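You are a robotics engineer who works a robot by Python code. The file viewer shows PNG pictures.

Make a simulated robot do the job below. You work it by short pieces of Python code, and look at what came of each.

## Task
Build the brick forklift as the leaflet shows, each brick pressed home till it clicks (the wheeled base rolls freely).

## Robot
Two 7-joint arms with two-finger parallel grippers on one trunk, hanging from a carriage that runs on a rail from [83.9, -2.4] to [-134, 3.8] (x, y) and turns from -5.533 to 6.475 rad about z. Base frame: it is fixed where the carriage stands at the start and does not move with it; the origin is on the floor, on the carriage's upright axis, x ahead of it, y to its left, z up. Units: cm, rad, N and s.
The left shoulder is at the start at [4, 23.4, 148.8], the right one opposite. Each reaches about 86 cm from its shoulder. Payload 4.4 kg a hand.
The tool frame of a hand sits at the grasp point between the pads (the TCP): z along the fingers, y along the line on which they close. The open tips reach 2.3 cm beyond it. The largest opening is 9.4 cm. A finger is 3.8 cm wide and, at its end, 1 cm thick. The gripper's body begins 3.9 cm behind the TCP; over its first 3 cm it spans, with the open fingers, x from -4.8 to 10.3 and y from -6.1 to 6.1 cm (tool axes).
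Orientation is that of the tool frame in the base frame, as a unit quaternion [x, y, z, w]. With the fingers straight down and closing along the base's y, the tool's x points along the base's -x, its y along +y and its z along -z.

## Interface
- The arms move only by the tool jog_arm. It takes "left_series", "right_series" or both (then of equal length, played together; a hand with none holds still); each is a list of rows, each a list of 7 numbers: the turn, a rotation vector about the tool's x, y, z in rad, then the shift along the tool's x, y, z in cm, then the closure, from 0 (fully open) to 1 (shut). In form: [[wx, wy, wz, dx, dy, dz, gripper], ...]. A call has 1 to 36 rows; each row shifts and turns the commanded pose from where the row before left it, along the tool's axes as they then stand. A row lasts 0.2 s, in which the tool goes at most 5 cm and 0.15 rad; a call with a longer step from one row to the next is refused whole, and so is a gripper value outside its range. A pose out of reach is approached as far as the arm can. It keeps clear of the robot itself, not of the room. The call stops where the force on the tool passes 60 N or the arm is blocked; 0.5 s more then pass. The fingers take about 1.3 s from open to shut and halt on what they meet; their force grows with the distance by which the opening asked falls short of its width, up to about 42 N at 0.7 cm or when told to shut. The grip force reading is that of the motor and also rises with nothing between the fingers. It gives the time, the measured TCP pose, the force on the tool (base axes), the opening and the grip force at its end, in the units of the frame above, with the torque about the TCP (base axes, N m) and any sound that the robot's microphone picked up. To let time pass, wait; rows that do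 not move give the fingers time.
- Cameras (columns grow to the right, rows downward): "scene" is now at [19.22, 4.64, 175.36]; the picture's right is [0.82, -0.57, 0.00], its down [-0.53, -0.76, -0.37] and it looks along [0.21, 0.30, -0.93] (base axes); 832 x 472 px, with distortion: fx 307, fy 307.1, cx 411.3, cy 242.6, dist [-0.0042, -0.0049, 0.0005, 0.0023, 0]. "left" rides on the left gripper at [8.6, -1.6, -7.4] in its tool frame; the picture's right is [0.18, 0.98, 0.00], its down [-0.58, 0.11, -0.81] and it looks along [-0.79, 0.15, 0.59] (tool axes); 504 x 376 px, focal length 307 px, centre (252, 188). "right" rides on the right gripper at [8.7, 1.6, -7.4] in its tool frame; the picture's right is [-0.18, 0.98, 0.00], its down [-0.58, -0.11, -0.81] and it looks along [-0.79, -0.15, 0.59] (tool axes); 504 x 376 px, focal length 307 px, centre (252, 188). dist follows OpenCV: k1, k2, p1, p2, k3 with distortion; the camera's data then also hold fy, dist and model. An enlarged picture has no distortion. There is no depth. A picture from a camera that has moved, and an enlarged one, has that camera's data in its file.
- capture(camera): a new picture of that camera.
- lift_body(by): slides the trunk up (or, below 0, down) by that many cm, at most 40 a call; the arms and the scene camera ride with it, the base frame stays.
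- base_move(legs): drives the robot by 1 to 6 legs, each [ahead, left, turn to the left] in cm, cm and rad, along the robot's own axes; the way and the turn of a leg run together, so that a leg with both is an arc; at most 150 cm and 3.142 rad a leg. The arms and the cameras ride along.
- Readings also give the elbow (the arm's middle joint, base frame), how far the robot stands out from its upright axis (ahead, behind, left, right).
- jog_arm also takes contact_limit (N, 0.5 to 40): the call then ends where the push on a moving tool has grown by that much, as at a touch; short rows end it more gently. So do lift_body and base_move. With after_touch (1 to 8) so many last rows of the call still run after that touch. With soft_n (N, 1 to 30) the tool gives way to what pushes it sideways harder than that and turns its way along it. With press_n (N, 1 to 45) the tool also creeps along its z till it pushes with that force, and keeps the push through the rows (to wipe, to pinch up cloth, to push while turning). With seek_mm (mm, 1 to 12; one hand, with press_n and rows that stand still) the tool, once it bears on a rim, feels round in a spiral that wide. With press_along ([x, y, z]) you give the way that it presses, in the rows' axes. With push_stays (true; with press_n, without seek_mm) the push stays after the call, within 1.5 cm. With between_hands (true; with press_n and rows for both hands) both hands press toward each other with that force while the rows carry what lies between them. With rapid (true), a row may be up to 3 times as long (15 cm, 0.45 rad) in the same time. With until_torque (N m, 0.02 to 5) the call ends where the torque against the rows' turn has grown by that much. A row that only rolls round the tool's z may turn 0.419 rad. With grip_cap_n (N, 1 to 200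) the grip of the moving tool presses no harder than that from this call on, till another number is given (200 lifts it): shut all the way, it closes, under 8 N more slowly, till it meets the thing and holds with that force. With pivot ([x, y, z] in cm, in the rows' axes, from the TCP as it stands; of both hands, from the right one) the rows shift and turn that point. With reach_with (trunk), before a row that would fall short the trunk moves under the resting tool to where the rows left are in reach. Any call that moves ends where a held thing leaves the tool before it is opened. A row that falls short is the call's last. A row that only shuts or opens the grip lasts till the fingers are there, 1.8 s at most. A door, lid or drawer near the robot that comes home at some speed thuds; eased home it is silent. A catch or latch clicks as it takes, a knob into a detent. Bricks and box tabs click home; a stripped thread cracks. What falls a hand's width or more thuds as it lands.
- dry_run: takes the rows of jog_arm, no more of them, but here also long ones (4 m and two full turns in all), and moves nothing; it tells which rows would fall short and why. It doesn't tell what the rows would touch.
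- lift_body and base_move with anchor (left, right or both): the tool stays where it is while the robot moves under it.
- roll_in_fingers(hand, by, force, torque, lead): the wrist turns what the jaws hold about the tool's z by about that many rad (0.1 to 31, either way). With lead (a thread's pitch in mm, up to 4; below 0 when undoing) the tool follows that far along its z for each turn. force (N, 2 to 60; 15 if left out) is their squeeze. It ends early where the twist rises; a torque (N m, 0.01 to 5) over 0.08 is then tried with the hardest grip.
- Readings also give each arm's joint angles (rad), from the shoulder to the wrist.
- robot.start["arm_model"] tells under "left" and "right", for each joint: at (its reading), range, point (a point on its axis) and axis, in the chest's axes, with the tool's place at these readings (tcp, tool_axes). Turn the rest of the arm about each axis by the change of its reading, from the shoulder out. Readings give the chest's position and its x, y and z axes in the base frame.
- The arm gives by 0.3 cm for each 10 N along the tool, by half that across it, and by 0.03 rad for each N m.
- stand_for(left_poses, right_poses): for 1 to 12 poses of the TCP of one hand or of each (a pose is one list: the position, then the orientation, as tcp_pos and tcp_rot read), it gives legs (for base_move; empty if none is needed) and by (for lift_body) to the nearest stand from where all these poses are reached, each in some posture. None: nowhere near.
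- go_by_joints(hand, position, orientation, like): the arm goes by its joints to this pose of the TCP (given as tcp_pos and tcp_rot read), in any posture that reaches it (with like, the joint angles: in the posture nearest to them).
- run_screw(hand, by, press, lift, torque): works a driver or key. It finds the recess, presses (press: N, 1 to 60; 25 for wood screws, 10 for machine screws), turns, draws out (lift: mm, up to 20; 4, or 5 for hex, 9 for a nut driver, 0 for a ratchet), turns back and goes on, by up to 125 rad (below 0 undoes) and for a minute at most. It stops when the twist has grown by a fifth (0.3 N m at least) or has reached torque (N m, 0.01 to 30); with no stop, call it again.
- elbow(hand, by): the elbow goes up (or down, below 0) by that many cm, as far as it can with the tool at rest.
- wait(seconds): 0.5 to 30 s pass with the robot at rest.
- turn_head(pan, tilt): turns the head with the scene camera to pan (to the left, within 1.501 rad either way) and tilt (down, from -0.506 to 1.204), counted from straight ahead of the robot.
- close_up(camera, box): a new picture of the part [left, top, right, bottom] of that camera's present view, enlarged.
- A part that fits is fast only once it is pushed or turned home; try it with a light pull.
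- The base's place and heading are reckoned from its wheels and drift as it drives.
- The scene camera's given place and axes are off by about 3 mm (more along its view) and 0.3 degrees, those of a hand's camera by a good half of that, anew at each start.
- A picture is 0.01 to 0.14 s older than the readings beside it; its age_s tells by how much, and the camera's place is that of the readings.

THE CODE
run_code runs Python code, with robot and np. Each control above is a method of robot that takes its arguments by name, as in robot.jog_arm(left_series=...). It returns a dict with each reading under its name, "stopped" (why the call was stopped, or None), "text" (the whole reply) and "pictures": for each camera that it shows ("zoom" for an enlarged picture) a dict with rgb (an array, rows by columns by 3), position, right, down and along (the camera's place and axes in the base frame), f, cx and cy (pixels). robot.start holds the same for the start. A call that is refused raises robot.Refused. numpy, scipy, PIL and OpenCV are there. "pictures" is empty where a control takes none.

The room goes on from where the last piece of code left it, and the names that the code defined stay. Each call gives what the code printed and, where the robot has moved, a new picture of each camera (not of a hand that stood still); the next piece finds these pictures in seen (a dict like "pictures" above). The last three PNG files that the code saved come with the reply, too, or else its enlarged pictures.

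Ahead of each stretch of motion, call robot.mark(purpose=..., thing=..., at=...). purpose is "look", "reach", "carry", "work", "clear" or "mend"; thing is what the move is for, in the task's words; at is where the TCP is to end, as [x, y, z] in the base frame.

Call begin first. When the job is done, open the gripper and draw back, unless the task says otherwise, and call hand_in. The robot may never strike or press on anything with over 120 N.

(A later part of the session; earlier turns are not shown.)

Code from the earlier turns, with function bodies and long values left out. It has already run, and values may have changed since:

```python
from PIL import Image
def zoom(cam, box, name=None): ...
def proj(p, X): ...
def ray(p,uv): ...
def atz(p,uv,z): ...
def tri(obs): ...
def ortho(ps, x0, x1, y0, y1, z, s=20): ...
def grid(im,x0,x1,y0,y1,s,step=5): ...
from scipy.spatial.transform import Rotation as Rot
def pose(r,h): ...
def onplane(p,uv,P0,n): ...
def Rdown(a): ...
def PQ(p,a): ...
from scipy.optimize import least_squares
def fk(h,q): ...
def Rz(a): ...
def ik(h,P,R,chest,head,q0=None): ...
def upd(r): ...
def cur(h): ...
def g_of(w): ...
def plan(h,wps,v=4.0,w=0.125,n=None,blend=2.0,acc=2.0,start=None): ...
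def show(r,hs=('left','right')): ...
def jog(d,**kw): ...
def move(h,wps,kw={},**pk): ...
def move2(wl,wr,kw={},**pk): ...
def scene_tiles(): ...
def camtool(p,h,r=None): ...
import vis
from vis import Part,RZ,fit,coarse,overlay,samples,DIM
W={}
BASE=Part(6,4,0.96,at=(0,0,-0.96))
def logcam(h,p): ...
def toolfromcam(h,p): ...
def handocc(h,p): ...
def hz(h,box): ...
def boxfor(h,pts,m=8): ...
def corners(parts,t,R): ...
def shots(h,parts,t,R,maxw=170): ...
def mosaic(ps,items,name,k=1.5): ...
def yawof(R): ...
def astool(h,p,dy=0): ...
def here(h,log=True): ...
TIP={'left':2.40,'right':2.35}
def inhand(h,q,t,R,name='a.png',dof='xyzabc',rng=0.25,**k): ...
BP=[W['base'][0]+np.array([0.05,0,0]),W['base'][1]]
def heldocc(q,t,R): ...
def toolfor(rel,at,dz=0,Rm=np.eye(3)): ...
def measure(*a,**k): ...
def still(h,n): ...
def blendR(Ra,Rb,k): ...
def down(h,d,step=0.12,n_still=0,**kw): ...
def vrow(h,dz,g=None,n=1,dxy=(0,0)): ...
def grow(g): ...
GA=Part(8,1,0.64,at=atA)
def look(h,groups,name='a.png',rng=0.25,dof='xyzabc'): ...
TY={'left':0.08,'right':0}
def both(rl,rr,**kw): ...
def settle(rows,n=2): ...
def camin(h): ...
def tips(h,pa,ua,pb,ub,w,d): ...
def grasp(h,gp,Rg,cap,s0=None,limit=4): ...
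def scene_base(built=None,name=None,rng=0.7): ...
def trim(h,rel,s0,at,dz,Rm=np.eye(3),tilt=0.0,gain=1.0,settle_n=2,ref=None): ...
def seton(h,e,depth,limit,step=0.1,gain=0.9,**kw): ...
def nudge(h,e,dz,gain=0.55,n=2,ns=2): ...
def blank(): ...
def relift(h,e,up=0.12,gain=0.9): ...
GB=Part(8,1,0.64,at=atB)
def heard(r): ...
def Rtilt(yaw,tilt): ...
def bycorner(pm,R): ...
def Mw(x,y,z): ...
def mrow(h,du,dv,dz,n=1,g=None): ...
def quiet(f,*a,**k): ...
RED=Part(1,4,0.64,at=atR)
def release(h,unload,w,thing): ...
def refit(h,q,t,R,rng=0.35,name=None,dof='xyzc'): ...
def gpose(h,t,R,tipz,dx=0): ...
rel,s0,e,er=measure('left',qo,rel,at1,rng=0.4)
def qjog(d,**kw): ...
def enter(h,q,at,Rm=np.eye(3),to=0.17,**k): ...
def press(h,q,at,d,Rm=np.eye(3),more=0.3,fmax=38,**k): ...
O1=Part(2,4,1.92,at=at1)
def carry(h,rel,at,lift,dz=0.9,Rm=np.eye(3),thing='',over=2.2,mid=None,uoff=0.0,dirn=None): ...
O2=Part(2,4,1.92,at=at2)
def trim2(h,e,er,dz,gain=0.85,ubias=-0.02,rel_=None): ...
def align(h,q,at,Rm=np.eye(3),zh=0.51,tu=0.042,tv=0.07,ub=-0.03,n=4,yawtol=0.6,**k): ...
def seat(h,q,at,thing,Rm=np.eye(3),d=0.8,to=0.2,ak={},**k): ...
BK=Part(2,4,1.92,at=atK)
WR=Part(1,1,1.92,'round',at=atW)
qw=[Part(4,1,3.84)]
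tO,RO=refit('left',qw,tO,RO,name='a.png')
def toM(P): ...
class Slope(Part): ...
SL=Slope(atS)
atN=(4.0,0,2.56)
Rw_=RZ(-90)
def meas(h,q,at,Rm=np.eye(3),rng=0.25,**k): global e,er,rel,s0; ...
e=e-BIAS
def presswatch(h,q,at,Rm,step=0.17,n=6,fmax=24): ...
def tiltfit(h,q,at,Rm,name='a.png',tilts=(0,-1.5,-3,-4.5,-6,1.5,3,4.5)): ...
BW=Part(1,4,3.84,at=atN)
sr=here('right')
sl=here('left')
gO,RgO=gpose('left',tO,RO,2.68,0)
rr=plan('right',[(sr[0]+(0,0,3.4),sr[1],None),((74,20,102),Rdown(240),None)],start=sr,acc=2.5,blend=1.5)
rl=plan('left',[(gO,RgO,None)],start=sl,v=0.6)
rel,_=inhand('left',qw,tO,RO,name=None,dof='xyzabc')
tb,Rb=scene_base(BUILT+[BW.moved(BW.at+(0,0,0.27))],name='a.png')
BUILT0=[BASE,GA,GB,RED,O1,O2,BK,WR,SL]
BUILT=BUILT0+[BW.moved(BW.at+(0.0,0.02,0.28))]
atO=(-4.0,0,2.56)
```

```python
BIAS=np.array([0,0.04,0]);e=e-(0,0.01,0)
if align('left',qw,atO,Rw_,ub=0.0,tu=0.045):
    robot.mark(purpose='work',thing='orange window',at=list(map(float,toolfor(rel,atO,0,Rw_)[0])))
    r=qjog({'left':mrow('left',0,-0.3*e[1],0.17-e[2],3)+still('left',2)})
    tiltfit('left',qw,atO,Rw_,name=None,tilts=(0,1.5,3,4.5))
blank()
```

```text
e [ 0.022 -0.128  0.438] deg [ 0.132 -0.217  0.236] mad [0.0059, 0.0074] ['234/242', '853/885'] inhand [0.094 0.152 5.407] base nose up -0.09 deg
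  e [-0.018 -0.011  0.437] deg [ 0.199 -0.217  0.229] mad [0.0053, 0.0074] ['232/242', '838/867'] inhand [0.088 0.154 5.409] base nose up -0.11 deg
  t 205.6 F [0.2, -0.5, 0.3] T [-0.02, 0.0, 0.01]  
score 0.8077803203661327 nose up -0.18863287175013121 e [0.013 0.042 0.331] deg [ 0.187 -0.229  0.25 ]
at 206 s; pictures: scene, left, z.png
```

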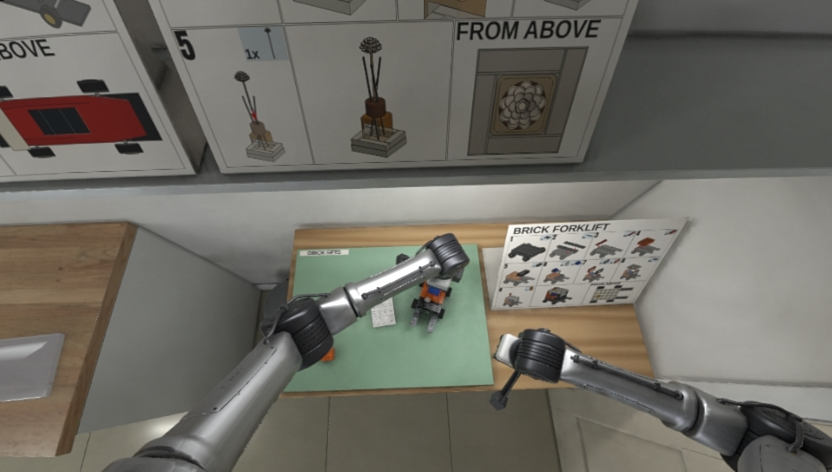

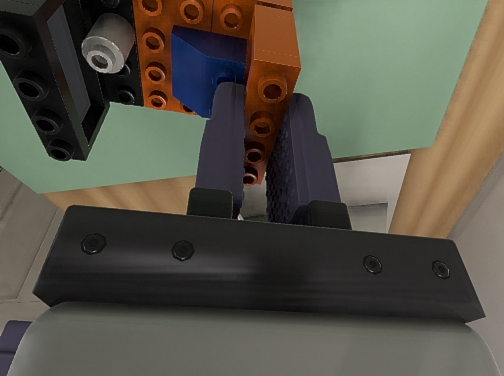

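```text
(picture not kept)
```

```python
r=qjog({'left':vrow('left',-0.14,None,2)+still('left',2)})
tiltfit('left',qw,atO,Rw_,name=None,tilts=(0,1.5,3,4.5));blank()
```

```text
t 206.5 F [1.2, -0.6, 1.2] T [-0.03, 0.01, -0.01]  
score 0.8205714285714286 nose up -0.13360134013482705 e [0.004 0.072 0.258] deg [ 0.196 -0.253  0.015]
at 207 s; pictures: scene, z.png
```

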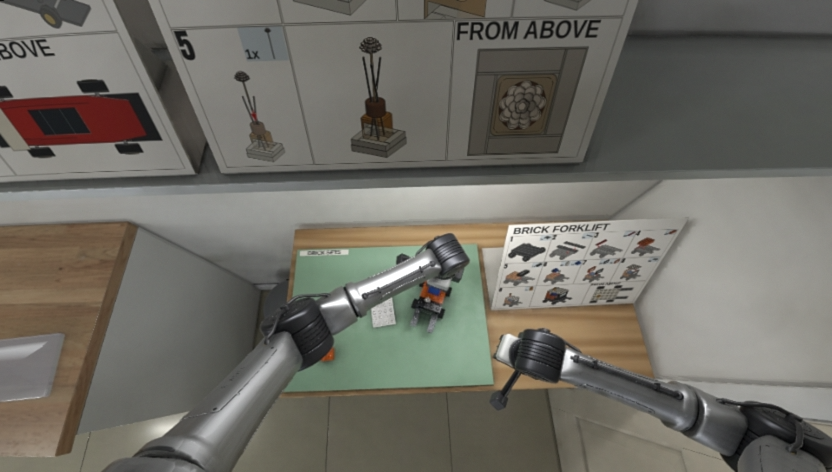

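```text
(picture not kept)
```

```python
OW=Part(1,4,3.84,at=atO)
robot.mark(purpose='work',thing='black and orange windows',at=list(map(float,Mw(0,0,6.82+2.5))))
r=jog({'left':grow(g_of(2.8))+[[0,0,0,0,0,0,g_of(2.8)]]})
s0=here('left');Rg=Rdown(yawof(BP[1])-90);tgt=Mw(0,0,7.1+0.65+TIP['left'])-Rg@np.array([0,TY['left'],0])
rows=plan('left',[(s0[0]+(0,0,2.5),s0[1],None),(tgt+(0,0,0.15),Rg,g_of(7.1)),(tgt,Rg,None)],start=s0,v=1.5,blend=0.4)
r=jog({'left':settle(rows,3)})
BUILT=BUILT0
s0,out=look('left',[BW,OW],name='a.png',rng=0.3)
for sgn in (1,-1): print(BP[1].T@(s0[0]+s0[1]@np.array([0,TY['left']+sgn*(r['left_opening']/2+0.4),TIP['left']])-BP[0]))
```

```text
t 207.7 stopped: None
left [60.18 40.77 97.35] yaw 156.34 z [-0.011 -0.012 -1.   ] F [0.2, -0.3, -0.5] T [0.0, 0.0, 0.02] open 2.84 gf 0.0
  >> left joints allow a turn about the tool's z of: [2.443, -1.92]
t 209.8 stopped: None
left [58.54 36.97 99.6 ] yaw 156.46 z [ 0.002 -0.    -1.   ] F [-1.0, 0.1, -0.1] T [0.0, 0.01, 0.01] open 7.08 gf 0.0
  >> left joints allow a turn about the tool's z of: [2.618, -2.094]
fit [58.619 37.313 89.121] yaw 246.63 up [0.007 0.001 1.   ] n 783/805 mad 0.0070
fit [57.071 33.556 91.954] yaw 246.52 up [0.003 0.019 1.   ] n 161/171 mad 0.0053
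  offset from seat [0.074 0.052 0.258] deg [ 0.611 -0.864 -0.108]
fit [60.293 40.994 91.936] yaw 246.65 up [ 0.006 -0.     1.   ] n 215/219 mad 0.0043
  offset from seat [-0.032  0.059  0.271] deg [0.04  0.091 0.021]
tip in model frame [0.038 0.052 7.885]
[-3.902  0.027  7.891]
[3.978 0.017 7.878]
at 210 s; pictures: scene, left, a.png
```

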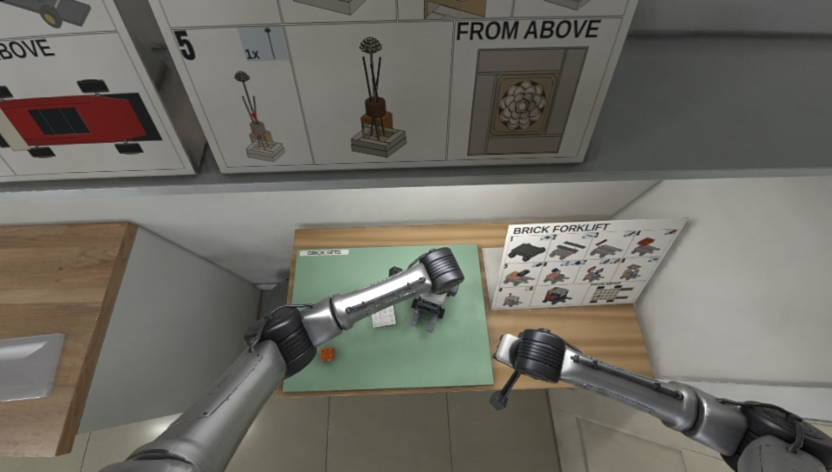

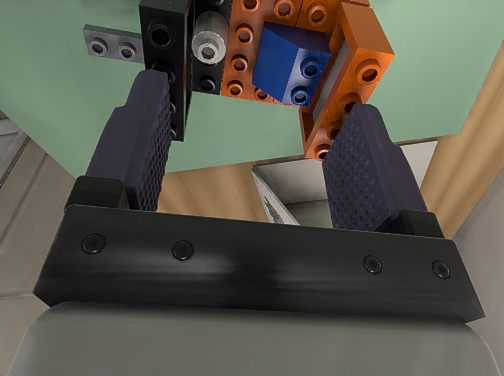

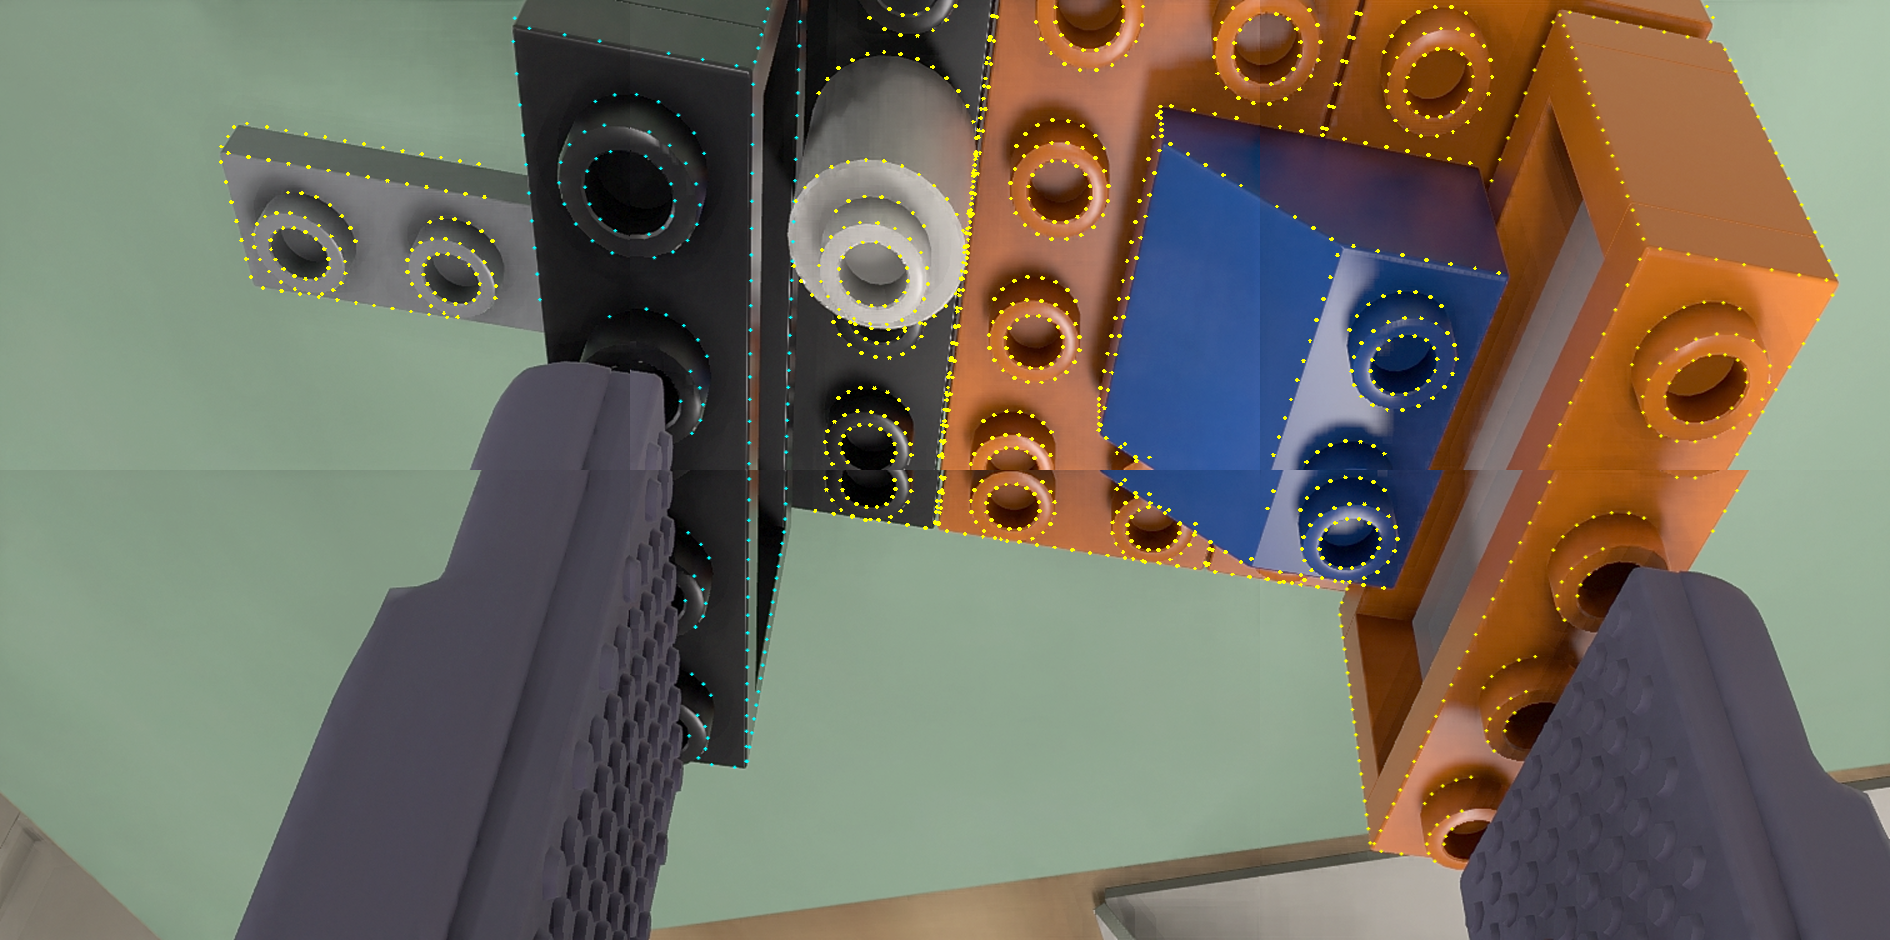

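```python
r=jog({'left':vrow('left',-0.6,None,2)+vrow('left',-0.95,None,6)+still('left',1)})
s0,out=look('left',[BW,OW],name=None,rng=0.5);blank()
```

```text
t 211.9 stopped: None
left [58.73 37.33 98.78] yaw 156.57 z [ 0.001  0.004 -1.   ] F [-1.2, 0.6, 18.6] T [-0.03, 0.14, 0.04] open 7.08 gf 0.0
  >> left joints allow a turn about the tool's z of: [2.618, -2.094]
fit [58.721 37.544 89.171] yaw 246.53 up [ 0.006 -0.002  1.   ] n 795/828 mad 0.0071
fit [57.222 33.746 91.906] yaw 246.56 up [-0.     0.012  1.   ] n 154/162 mad 0.0050
  offset from seat [0.084 0.12  0.171] deg [ 0.664 -0.583  0.029]
fit [60.41  41.216 91.953] yaw 246.51 up [ 0.003 -0.007  1.   ] n 170/175 mad 0.0038
  offset from seat [-0.038  0.069  0.227] deg [ 0.067  0.38  -0.023]
tip in model frame [0.091 0.051 7.055]
at 212 s; pictures: scene, left, z.png
```

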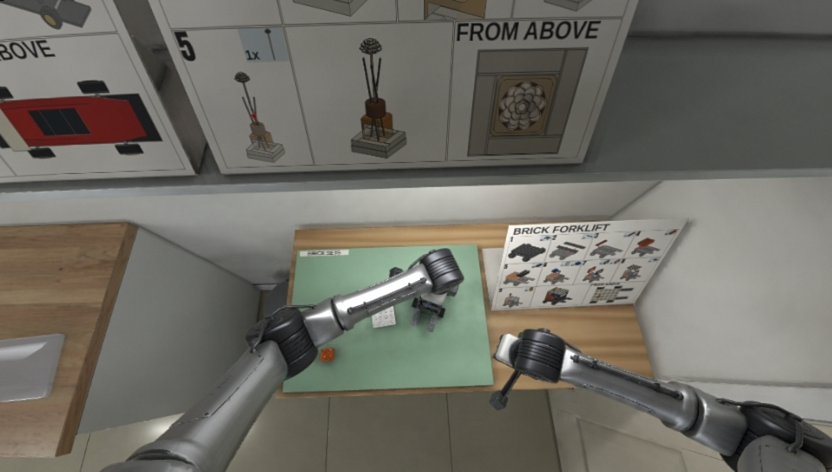

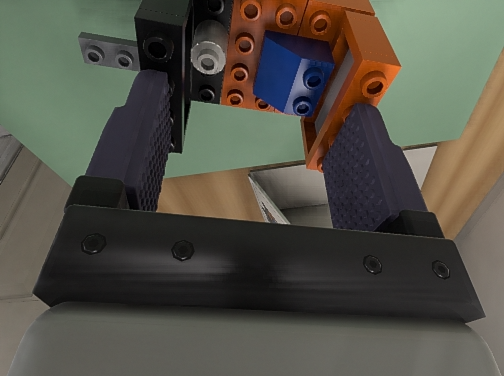

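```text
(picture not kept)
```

```python
r=jog({'left':vrow('left',-0.55,None,4)+still('left',1)})
s0,out=look('left',[BW,OW],name=None,rng=0.5);blank()
```

```text
t 213.1 stopped: None
left [58.66 37.3  98.58] yaw 156.57 z [ 0.003  0.005 -1.   ] F [-1.0, 0.3, 24.3] T [-0.11, 0.18, 0.06] open 7.08 gf 0.1
  >> left joints allow a turn about the tool's z of: [2.618, -2.094]
  >> heard: click, click
fit [58.788 37.656 89.176] yaw 246.53 up [ 0.006 -0.     1.   ] n 806/829 mad 0.0070
fit [57.296 33.851 91.629] yaw 246.60 up [-0.001  0.021  1.   ] n 133/136 mad 0.0052
  offset from seat [ 0.09   0.134 -0.115] deg [ 0.808 -0.933  0.071]
fit [60.502 41.34  91.683] yaw 246.41 up [-0.002 -0.004  1.   ] n 152/157 mad 0.0030
  offset from seat [-0.056  0.093 -0.043] deg [ 0.336  0.369 -0.124]
tip in model frame [0.072 0.048 6.781]
at 213 s; pictures: scene, z.png
```

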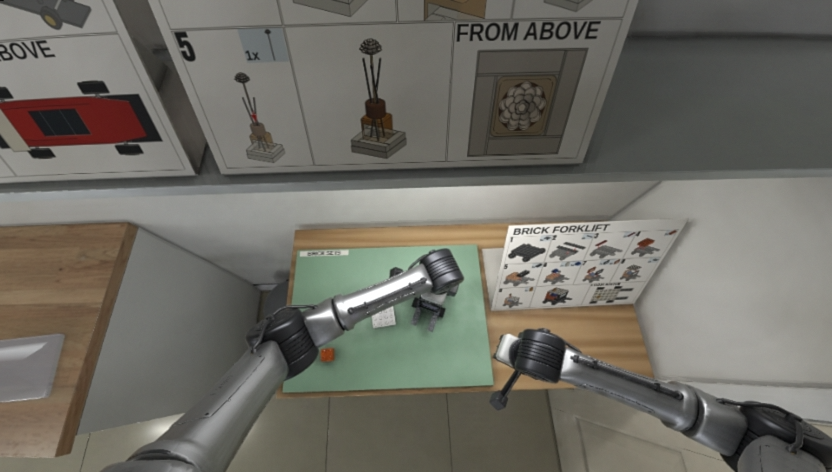

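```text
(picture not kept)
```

```python
WIN=dict(post=0.45,rail=0.58,sill=0.58)
class Window(Part):
    def __init__(s,at=(0,0,0)): Part.__init__(s,1,4,3.84,'box',at)
    def moved(s,at): return Window(at)
    def feats(s,cam):
        F=Part.feats(s,cam);o=s.at;x=0.78 if cam[0]>o[0] else -0.78;b=3.18-WIN['post'];z0=WIN['sill'];z1=3.84-WIN['rail']
        F+=[vis.seg(o+(x,-b,z0),o+(x,b,z0))+(6,),vis.seg(o+(x,-b,z1),o+(x,b,z1))+(7,),vis.seg(o+(x,-b,z0),o+(x,-b,z1))+(8,),vis.seg(o+(x,b,z0),o+(x,b,z1))+(8,)]
        return F
p=hz('left',[290,0,410,90]);g0=[Window()];a,b,_=fit(g0,BP[0]+BP[1]@np.array(atO),BP[1],[p],'xyzabc',kinds=(0,1,2,3,4,5));overlay(p,[(g0,a,b)],'a.png')
p2=hz('left',[280,85,380,175]);overlay(p2,[(g0,a,b)],'b.png')
for key,k in (('sill',6),('rail',7),('post',8)):
    sc=[]
    for v in np.arange(0.3,0.8,0.03):
        WIN[key]=v;tot=0
        for pp in (p,p2):
            P,T,K=samples(g0,a,b,pp,kinds=(k,0));P,T=P[K==k],T[K==k]
            if len(P): uv,n=vis.normals(pp,P@b.T+a,T@b.T);tot+=vis.gsamp(pp,1.0,uv[None],n[None]).sum()
        sc.append((round(tot),round(v,2)))
    print(key,sorted(sc)[::-1][:4]);WIN[key]=max(sc)[1]
```

```text
fit [60.489 41.342 91.638] yaw 246.52 up [ 0.007 -0.001  1.   ] n 98/109 mad 0.0035
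sill [(168, np.float64(0.63)), (157, np.float64(0.66)), (146, np.float64(0.78)), (139, np.float64(0.6))]
rail [(530, np.float64(0.6)), (465, np.float64(0.63)), (283, np.float64(0.57)), (211, np.float64(0.66))]
post [(528, np.float64(0.45)), (448, np.float64(0.42)), (333, np.float64(0.39)), (307, np.float64(0.48))]
at 213 s; pictures: a.png, b.png
```

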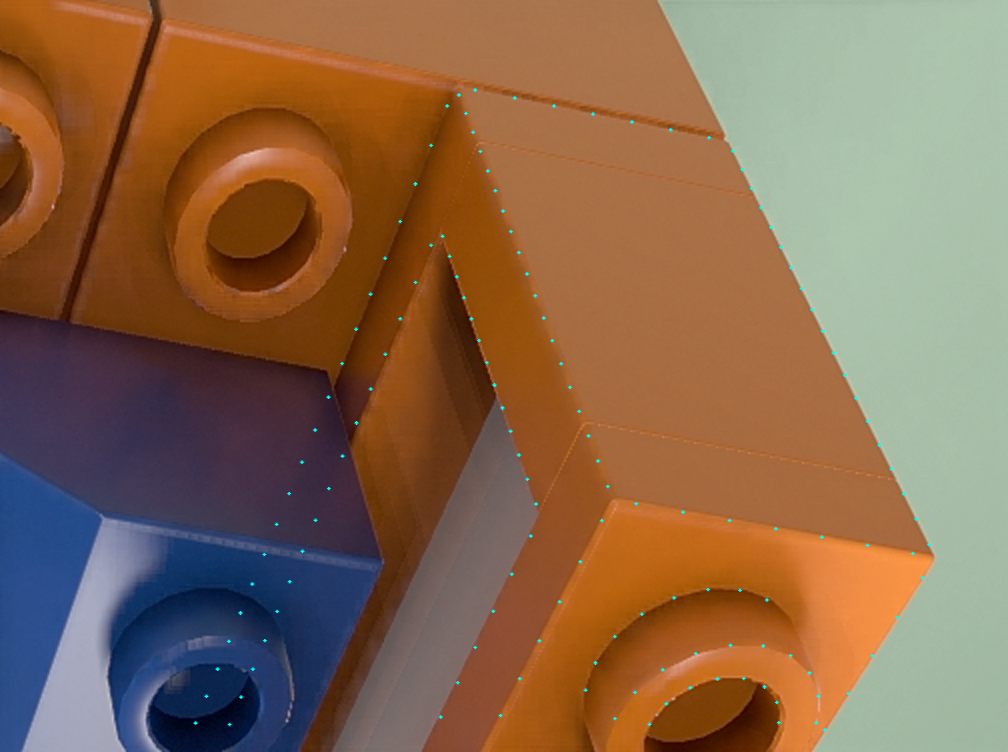

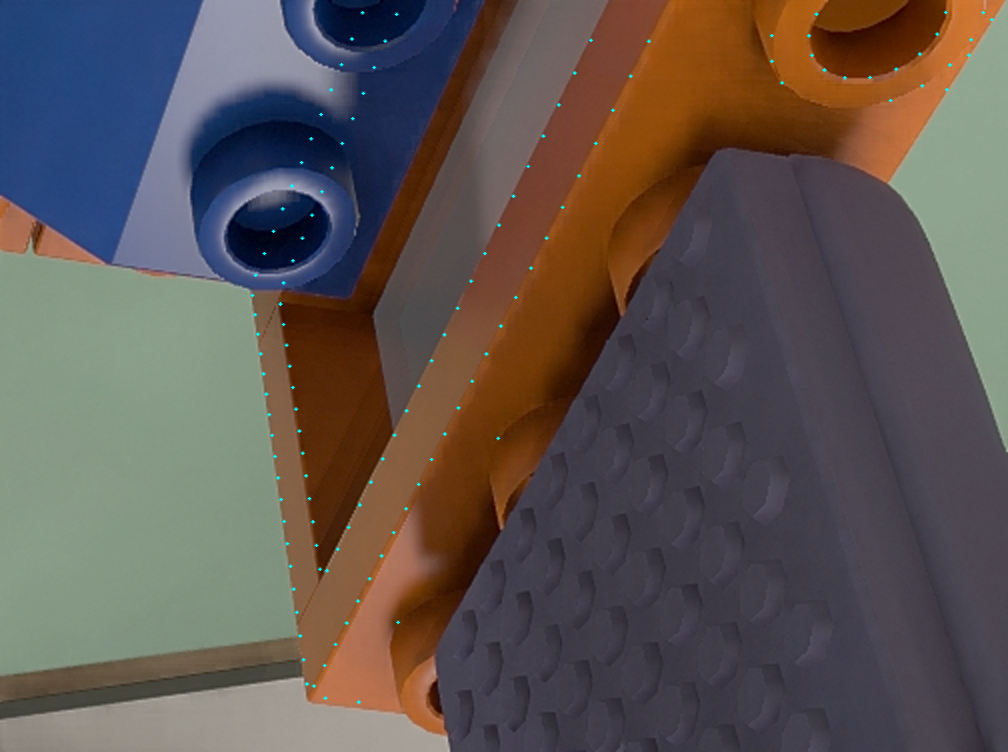

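```python
WIN.update(post=0.44,rail=0.62,sill=0.64)
BW=Window(atN);OW=Window(atO);BUILT=BUILT0+[BW,OW]
qf=[Part(6,4,0.64)];tF,RF=W['roof'][0]+(0.15,0.42,0.05),RZ(275.8)
g,Rg=gpose('left',tF,RF,0.13,2.1)
robot.mark(purpose='reach',thing='white 4x6 roof plate',at=list(map(float,g)))
s0=here('left');c0=s0[0]+(-0.2,-0.35,-0.72)
r=jog({'left':settle(plan('left',[(c0+(0,0,3.0),s0[1],None),((46,34,100),Rdown(245),g_of(7.6)),(g+(0,0,4.6),Rg,None),(g+(0,0,2.2),Rg,None)],start=(c0,s0[1]),acc=2.5,blend=1.5),2)})
tF,RF=refit('left',qf,tF,RF,name='a.png')
tb,Rb=scene_base(name='b.png');BP[0],BP[1]=tb,Rb
```

```text
t 217.9 stopped: None
left [44.4  33.07 90.53] yaw 275.59 z [ 0.    -0.006 -1.   ] F [0.3, 0.5, 0.1] T [0.0, 0.0, -0.02] open 7.51 gf 0.0
  >> left joints allow a turn about the tool's z of: [5.061, -1.222]
fit [43.916 35.249 85.988] yaw 275.75 up [0. 0. 1.] n 1507/1549 mad 0.0071
fit [58.349 36.884 89.16 ] yaw 246.30 up [0. 0. 1.] n 1429/1520 mad 0.0147
at 218 s; pictures: scene, left, a.png, b.png
```

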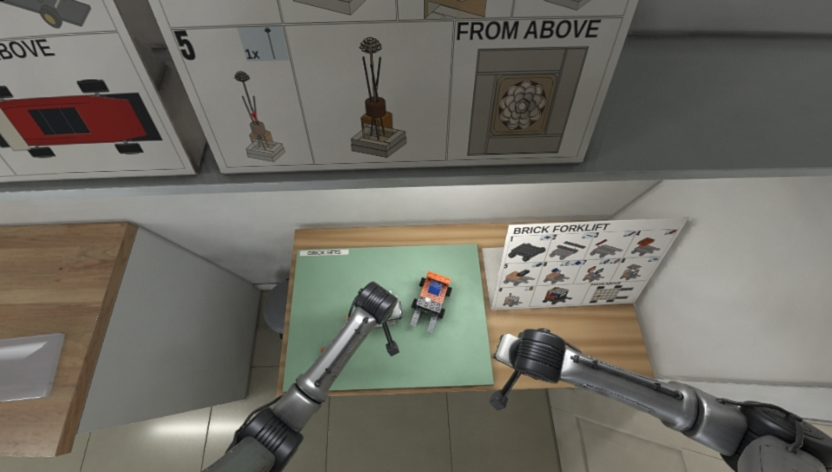

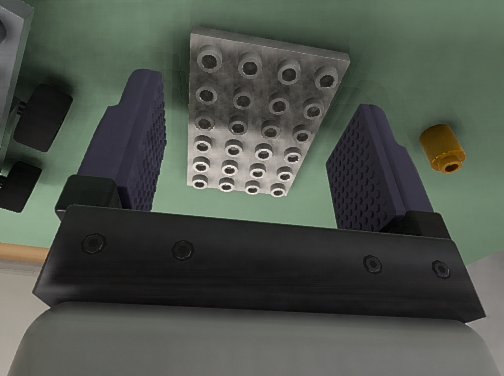

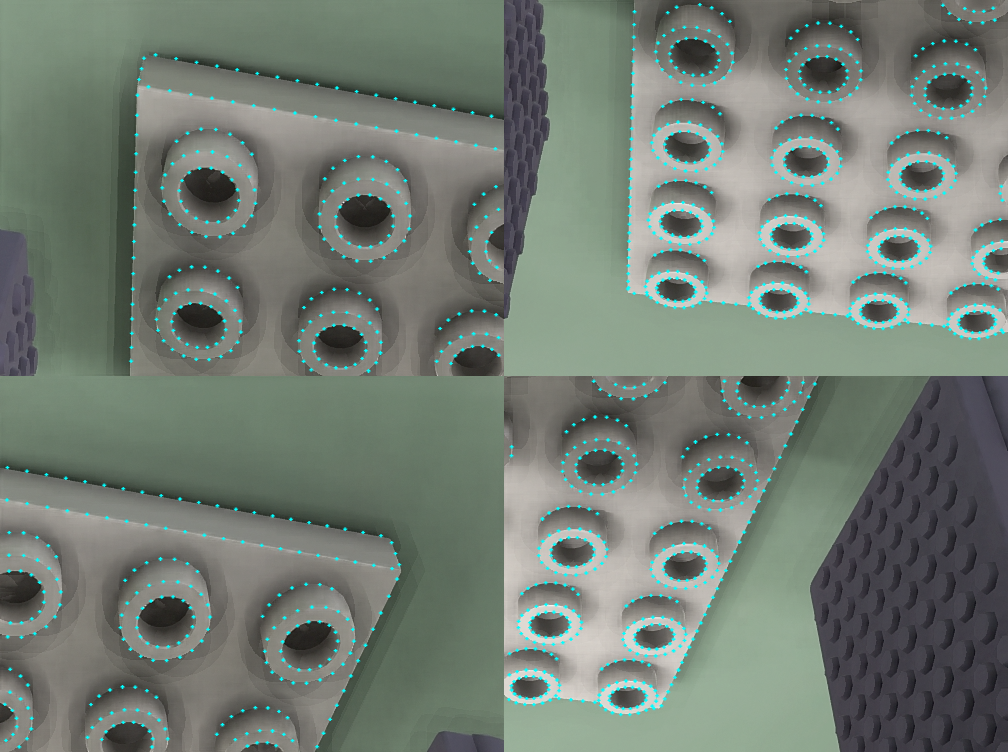

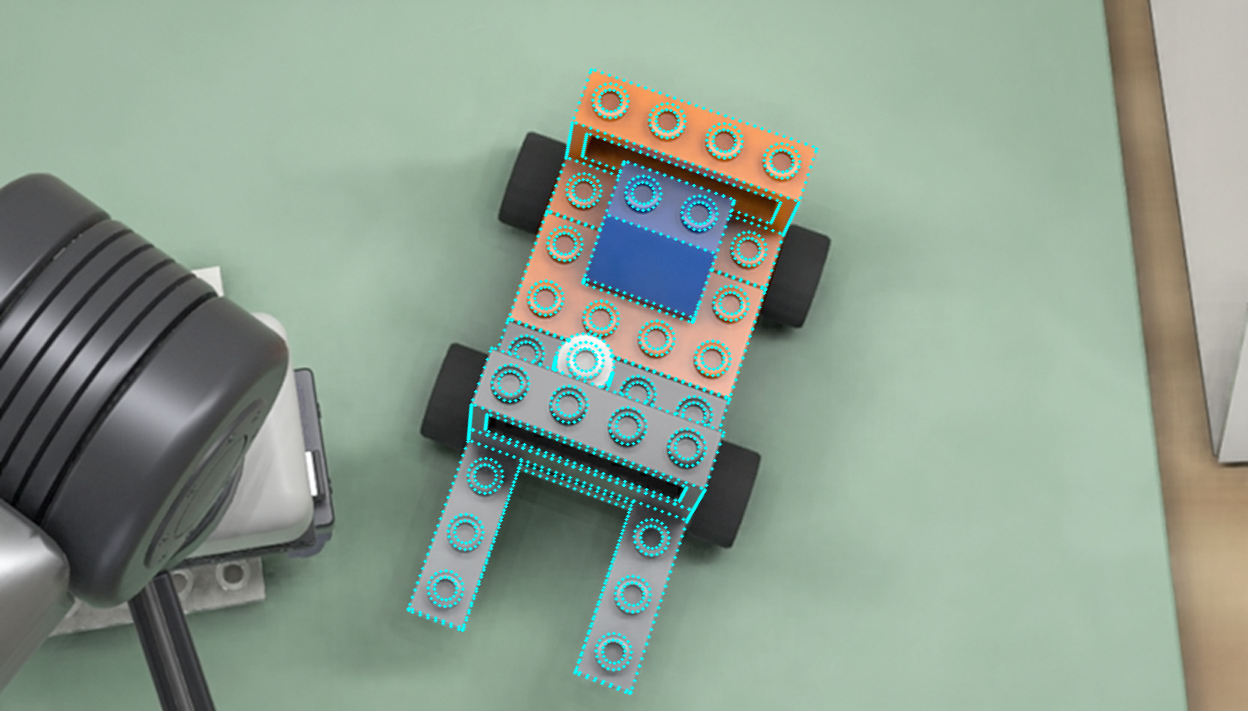

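```python
g,Rg=gpose('left',tF,RF,0.1,2.1)
assert grasp('left',g,Rg,36)
rel,_=inhand('left',qf,tF,RF,name=None,dof='xyzabc');print('tips above bottom',rel[0][2]-TIP['left'])
atF=(0,0,6.4);BIAS=np.zeros(3)
def heldocc(q,t,R): return [(t,R,lo-0.04,hi+np.array([.04,.04,.45])) for x in q for lo,hi in x.boxes()]
BP[0]=BP[0]+(0.05,0.05,0)
r=carry('left',rel,atF,11.5,dz=1.05,thing='white 4x6 roof plate',over=1.5)
ALLK=(0,1,2,3,4,5,6,7,8)
meas('left',qf,atF,rng=0.45,name='a.png',bk=ALLK,bdof='xyzc')
```

```text
t 219.4 stopped: None
left [44.1  33.23 88.61] yaw 275.51 z [-0.     0.003 -1.   ] F [0.5, 1.0, -0.2] T [-0.02, 0.02, 0.04] open 7.51 gf 0.0
  >> left joints allow a turn about the tool's z of: [5.061, -1.396]
t 220.5 stopped: None
left [44.13 33.25 88.63] yaw 275.84 z [-0.     0.003 -1.   ] F [-0.2, -0.6, -0.2] T [0.03, -0.03, -0.03] open 6.27 gf 33.0
  >> left joints allow a turn about the tool's z of: [5.061, -1.396]
fit [43.749 35.166 85.945] yaw 275.87 up [-0.003  0.     1.   ] n 1076/1107 mad 0.0067
in hand [-1.968  0.1    2.675] [0.093 0.175 0.079]
tips above bottom 0.07527768878235763
t 223.6 stopped: None
left [57.83 35.63 99.13] yaw 246.43 z [ 0.  0. -1.] F [0.5, -0.1, 0.2] T [-0.01, -0.01, 0.01] open 6.27 gf 33.1
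  >> left joints allow a turn about the tool's z of: [4.363, -0.698]
  e [0.345 0.224 0.438] deg [ 0.143 -0.131 -0.21 ] mad [0.0071, 0.0041] ['1176/1205', '115/213'] inhand [-1.981  0.103  2.686] base nose up 0.00 deg
at 224 s; pictures: scene, left, a.png
```

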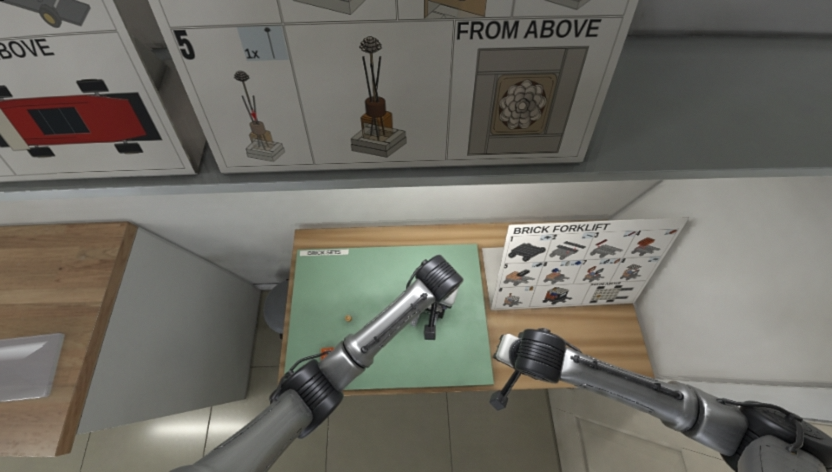

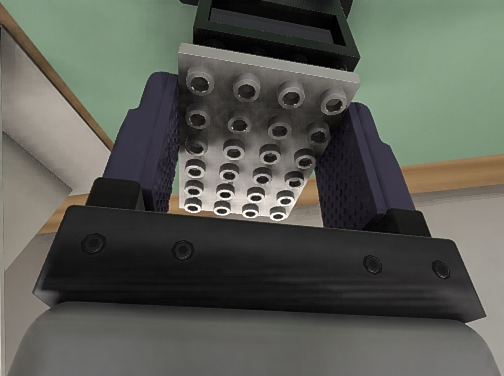

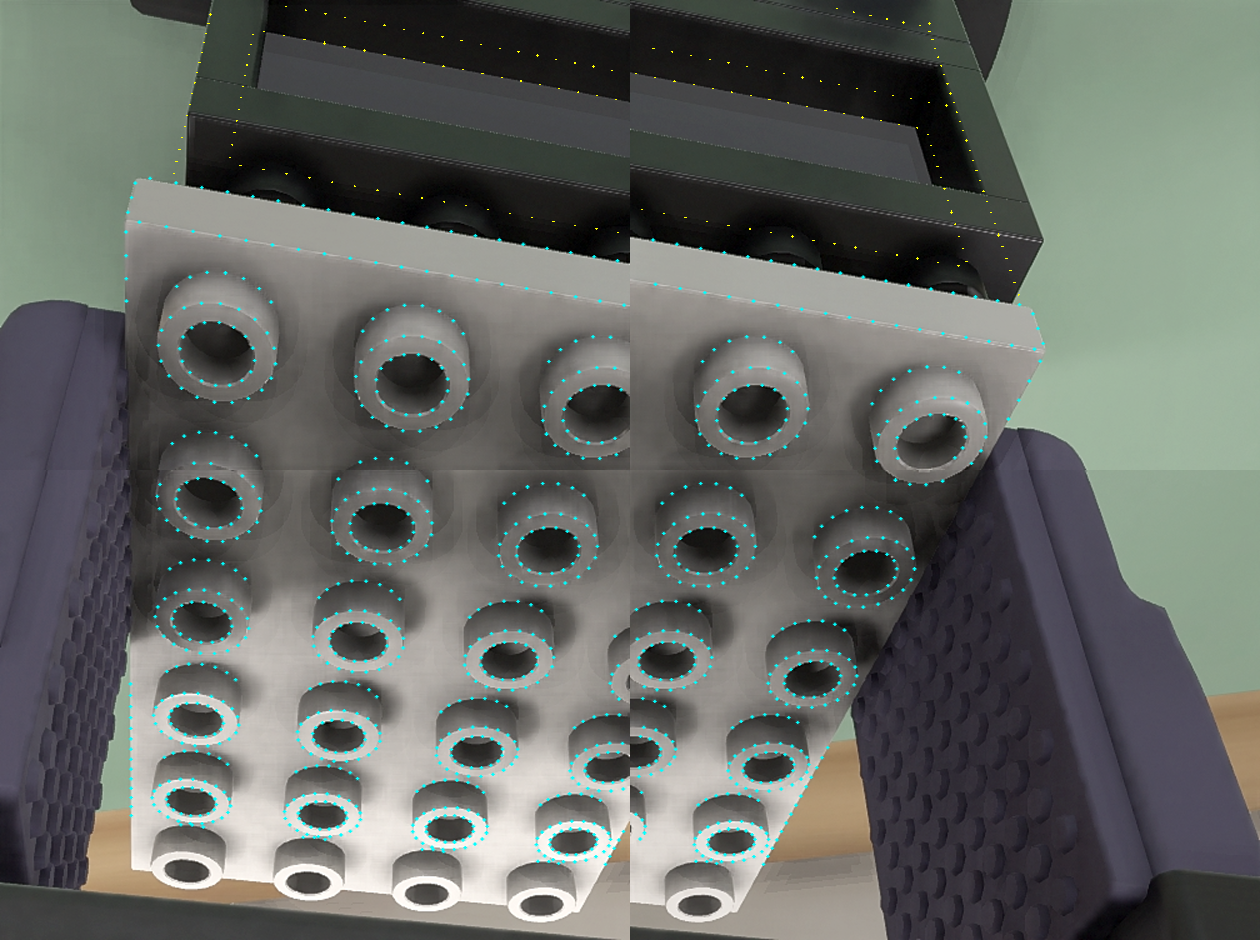

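```python
def roofmeas(name='a.png',rng=0.3,init=None):
    global rel,s0,e,er
    h='left';tt,Rt=here(h);tp,Rp=tt+Rt@rel[0],Rt@rel[1]
    ps=[hz(h,b) for b in ([165,0,275,82],[265,0,375,82],[165,70,275,152],[255,70,365,152],[170,140,320,222])]
    tp,Rp,_=fit(qf,tp,Rp,ps,'xyzabc',verbose=False);oc=heldocc(qf,tp,Rp);pw=ps[:2];mod=[BK,BW]
    t0,R0=init or (BP[0],RZ(yawof(BP[1])));best=None;KK=(2,3,4,5,6,7,8)
    g=np.arange(-rng,rng+1e-6,0.1);cands=[]
    for dz in (-0.15,0,0.15):
        a,b=coarse(mod,t0+(0,0,dz),R0,pw,oc,rng=rng,step=0.03,kinds=(3,5,6,7,8))
        a,b,M=fit(mod,a,b,pw,'xyzc',oc,kinds=KK,verbose=False,Ls=(0.08,0.06,0.05,0.04,0.04,0.03))
        n=sum((abs(vis.resid(m,a,b))<0.015).sum() for m in M);cands.append((n,a,b,sum(m['N'] for m in M)))
    n,tb,Rb,N=max(cands,key=lambda c:c[0]);BP[0],BP[1]=tb,Rb
    rel=(Rt.T@(tp-tt),Rt.T@Rp);s0=(tt,Rt);e=Rb.T@(tp-tb)-np.array(atF);er=np.degrees(Rot.from_matrix(Rb.T@Rp).as_rotvec())
    print('  e',e,'deg',er,'inliers',n,N,'base',tb,'yaw %.2f'%yawof(Rb),[ (c[0],(Rb.T@(tp-c[1])).round(2)) for c in cands])
    if name:
        ims=[]
        for p in pw:
            im=overlay(p,[(mod,tb,Rb)],None,1.8,oc);ims.append(im)
        Image.fromarray(np.hstack(ims)).save(name)
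roofmeas(init=(np.array([58.45,37.4,89.15]),RZ(246.4)),rng=0.45)
```

```text
e [0.641 0.173 1.094] deg [ 0.159 -0.146 -0.284] inliers 67 193 base [58.652 37.937 88.986] yaw 246.63 [(np.int64(52), array([ 0.77, -0.02,  7.77])), (np.int64(67), array([0.64, 0.17, 7.49])), (np.int64(67), array([0.48, 0.34, 7.14]))]
at 224 s; pictures: a.png
```

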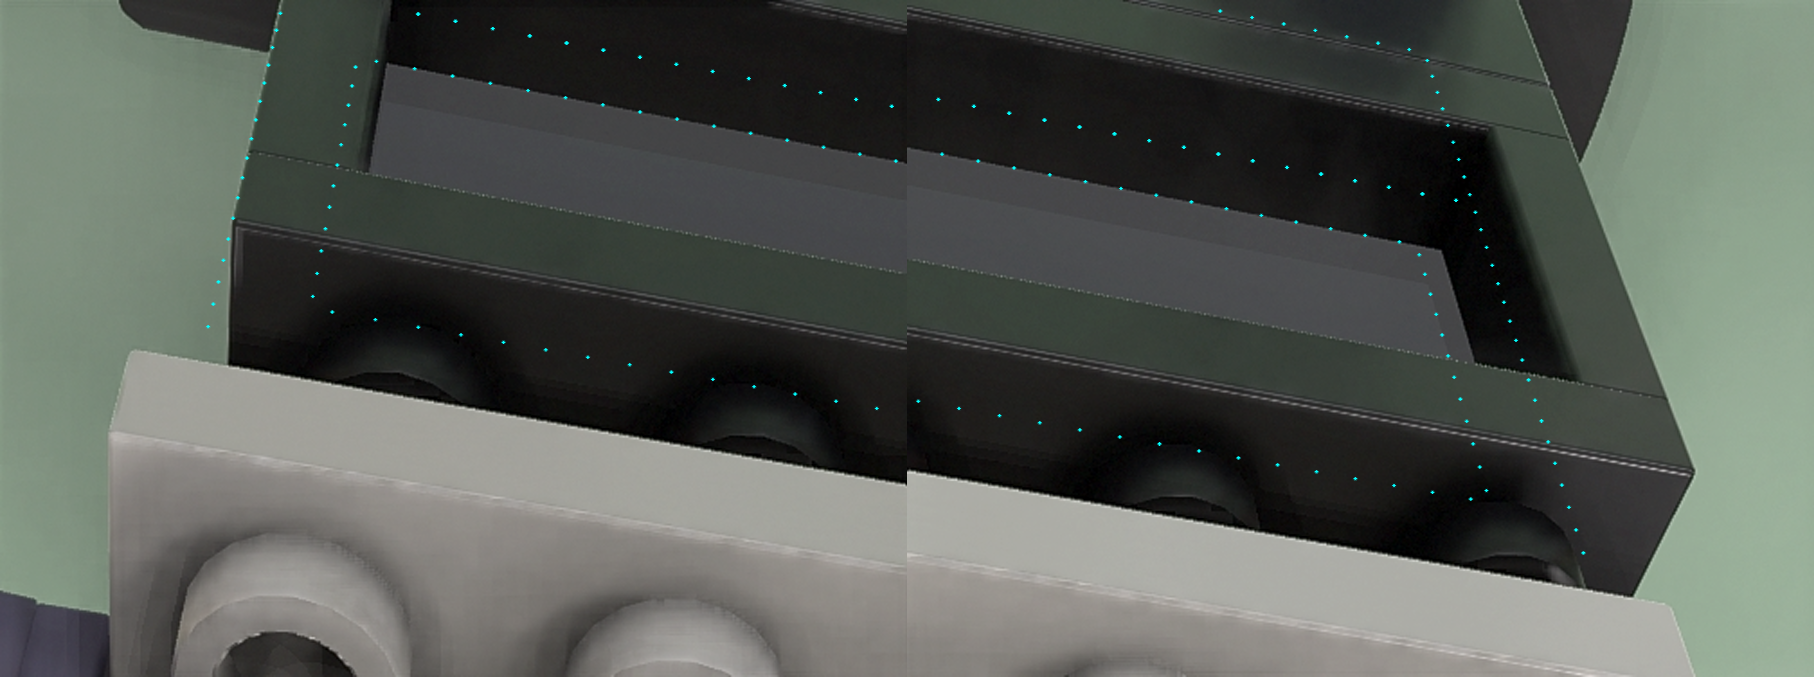

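```python
pw=[hz('left',b) for b in ([165,0,275,82],[265,0,375,82])]
obs=[(0,(232,220),(4.78,3.18,6.4)),(1,(1695-907,471),(4.78,-3.18,6.4)),(0,(250,152),(4.78,3.18,6.4-.62)),(1,(1667-907,398),(4.78,-3.18,6.4-.62)),(1,(1549-907,85),(4.78,-3.18,2.56)),(1,(1568-907,137),(4.78,-3.18,3.2))]
def f(x): return np.concatenate([vis.pj(pw[i],x[:3]+RZ(x[3])@np.array(X))-(np.array(uv)-0.4)/1.8 for i,uv,X in obs])
sol=least_squares(f,[58.45,37.4,89.15,246.4]);print(sol.x,sol.fun)
def roofmeas(name='a.png',init=None,rng=0.12):
    global rel,s0,e,er
    h='left';tt,Rt=here(h);tp,Rp=tt+Rt@rel[0],Rt@rel[1]
    ps=[hz(h,b) for b in ([165,0,275,82],[265,0,375,82],[165,70,275,152],[255,70,365,152],[170,140,320,222])]
    tp,Rp,_=fit(qf,tp,Rp,ps,'xyzabc',verbose=False);oc=heldocc(qf,tp,Rp);pw=ps[:2];mod=[BK,BW]
    KK=(2,3,4,5,6,7,8);R0=RZ(yawof(BP[1])) if init is None else init[1];t0=BP[0] if init is None else init[0];cands=[]
    for du in np.arange(-rng,rng+1e-6,0.12):
      for dv in np.arange(-rng,rng+1e-6,0.12):
        for dz in (-0.12,0,0.12):
            a,b,M=fit(mod,t0+R0@np.array([du,dv,dz]),R0,pw,'xyzc',oc,kinds=KK,verbose=False,Ls=(0.1,0.07,0.05,0.04,0.03))
            n=sum((abs(vis.resid(m,a,b))<0.015).sum() for m in M);cands.append((int(n),a,b,sum(m['N'] for m in M)))
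    cands.sort(key=lambda c:-c[0]);n,tb,Rb,N=cands[0];BP[0],BP[1]=tb,Rb
    rel=(Rt.T@(tp-tt),Rt.T@Rp);s0=(tt,Rt);e=Rb.T@(tp-tb)-np.array(atF);er=np.degrees(Rot.from_matrix(Rb.T@Rp).as_rotvec())
    print('  e',e,'deg',er,'inliers',n,N,'base',tb,'yaw %.2f'%yawof(Rb),'inhand',rel[0]);print('    ',[(c[0],(Rb.T@(tp-c[1])-atF).round(2).tolist()) for c in cands[1:4]])
    if name: Image.fromarray(np.hstack([overlay(p,[(mod,tb,Rb)],None,1.8,oc) for p in pw])).save(name)
roofmeas(init=(sol.x[:3],RZ(sol.x[3])),rng=0.0)
```

```text
[ 58.23   37.333  89.092 246.728] [ 0.256  0.295 -0.906 -1.554 -0.893 -0.319 -0.213 -0.655  0.595  0.471  1.477  2.099]
  e [-0.085  0.311  0.961] deg [ 0.162 -0.145 -0.259] inliers 136 186 base [58.238 37.325 89.12 ] yaw 246.61 inhand [-1.979  0.103  2.683]
     [(132, [-0.07, 0.34, 0.95]), (130, [-0.07, 0.34, 0.95])]
at 224 s; pictures: a.png
```

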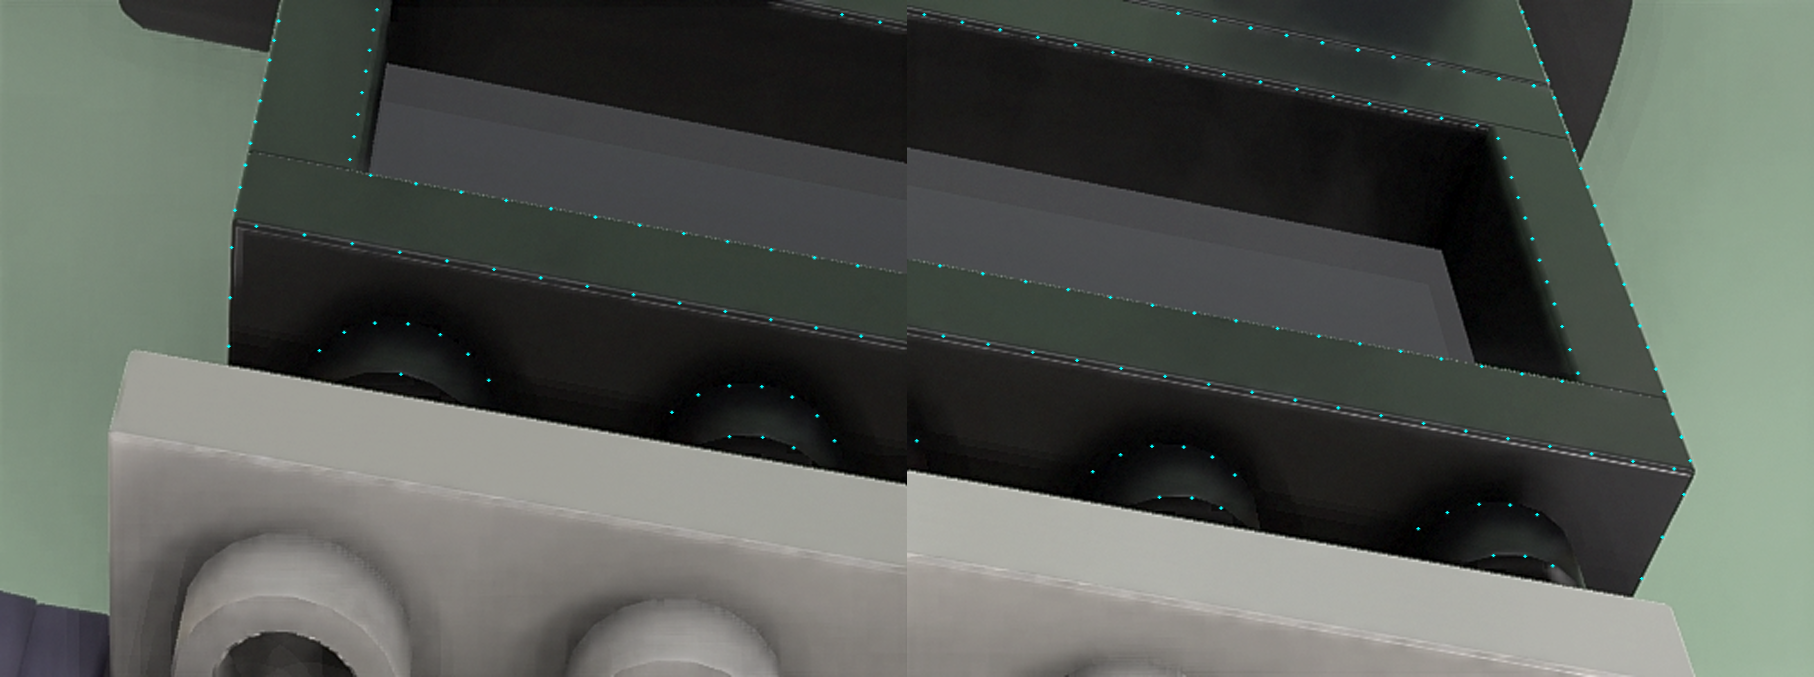

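```python
quiet(trim2,'left',e*(1,0.72,1),er*1.2,0.56,gain=1,ubias=-0.035)
roofmeas(rng=0.12)
```

```text
e [-0.077  0.066  0.595] deg [ 0.117 -0.132 -0.179] inliers 135 184 base [58.357 37.381 89.124] yaw 246.57 inhand [-1.977  0.103  2.681]
     [(134, [-0.08, 0.07, 0.6]), (133, [-0.08, 0.07, 0.6]), (133, [-0.08, 0.07, 0.6])]
at 225 s; pictures: scene, left, a.png
```

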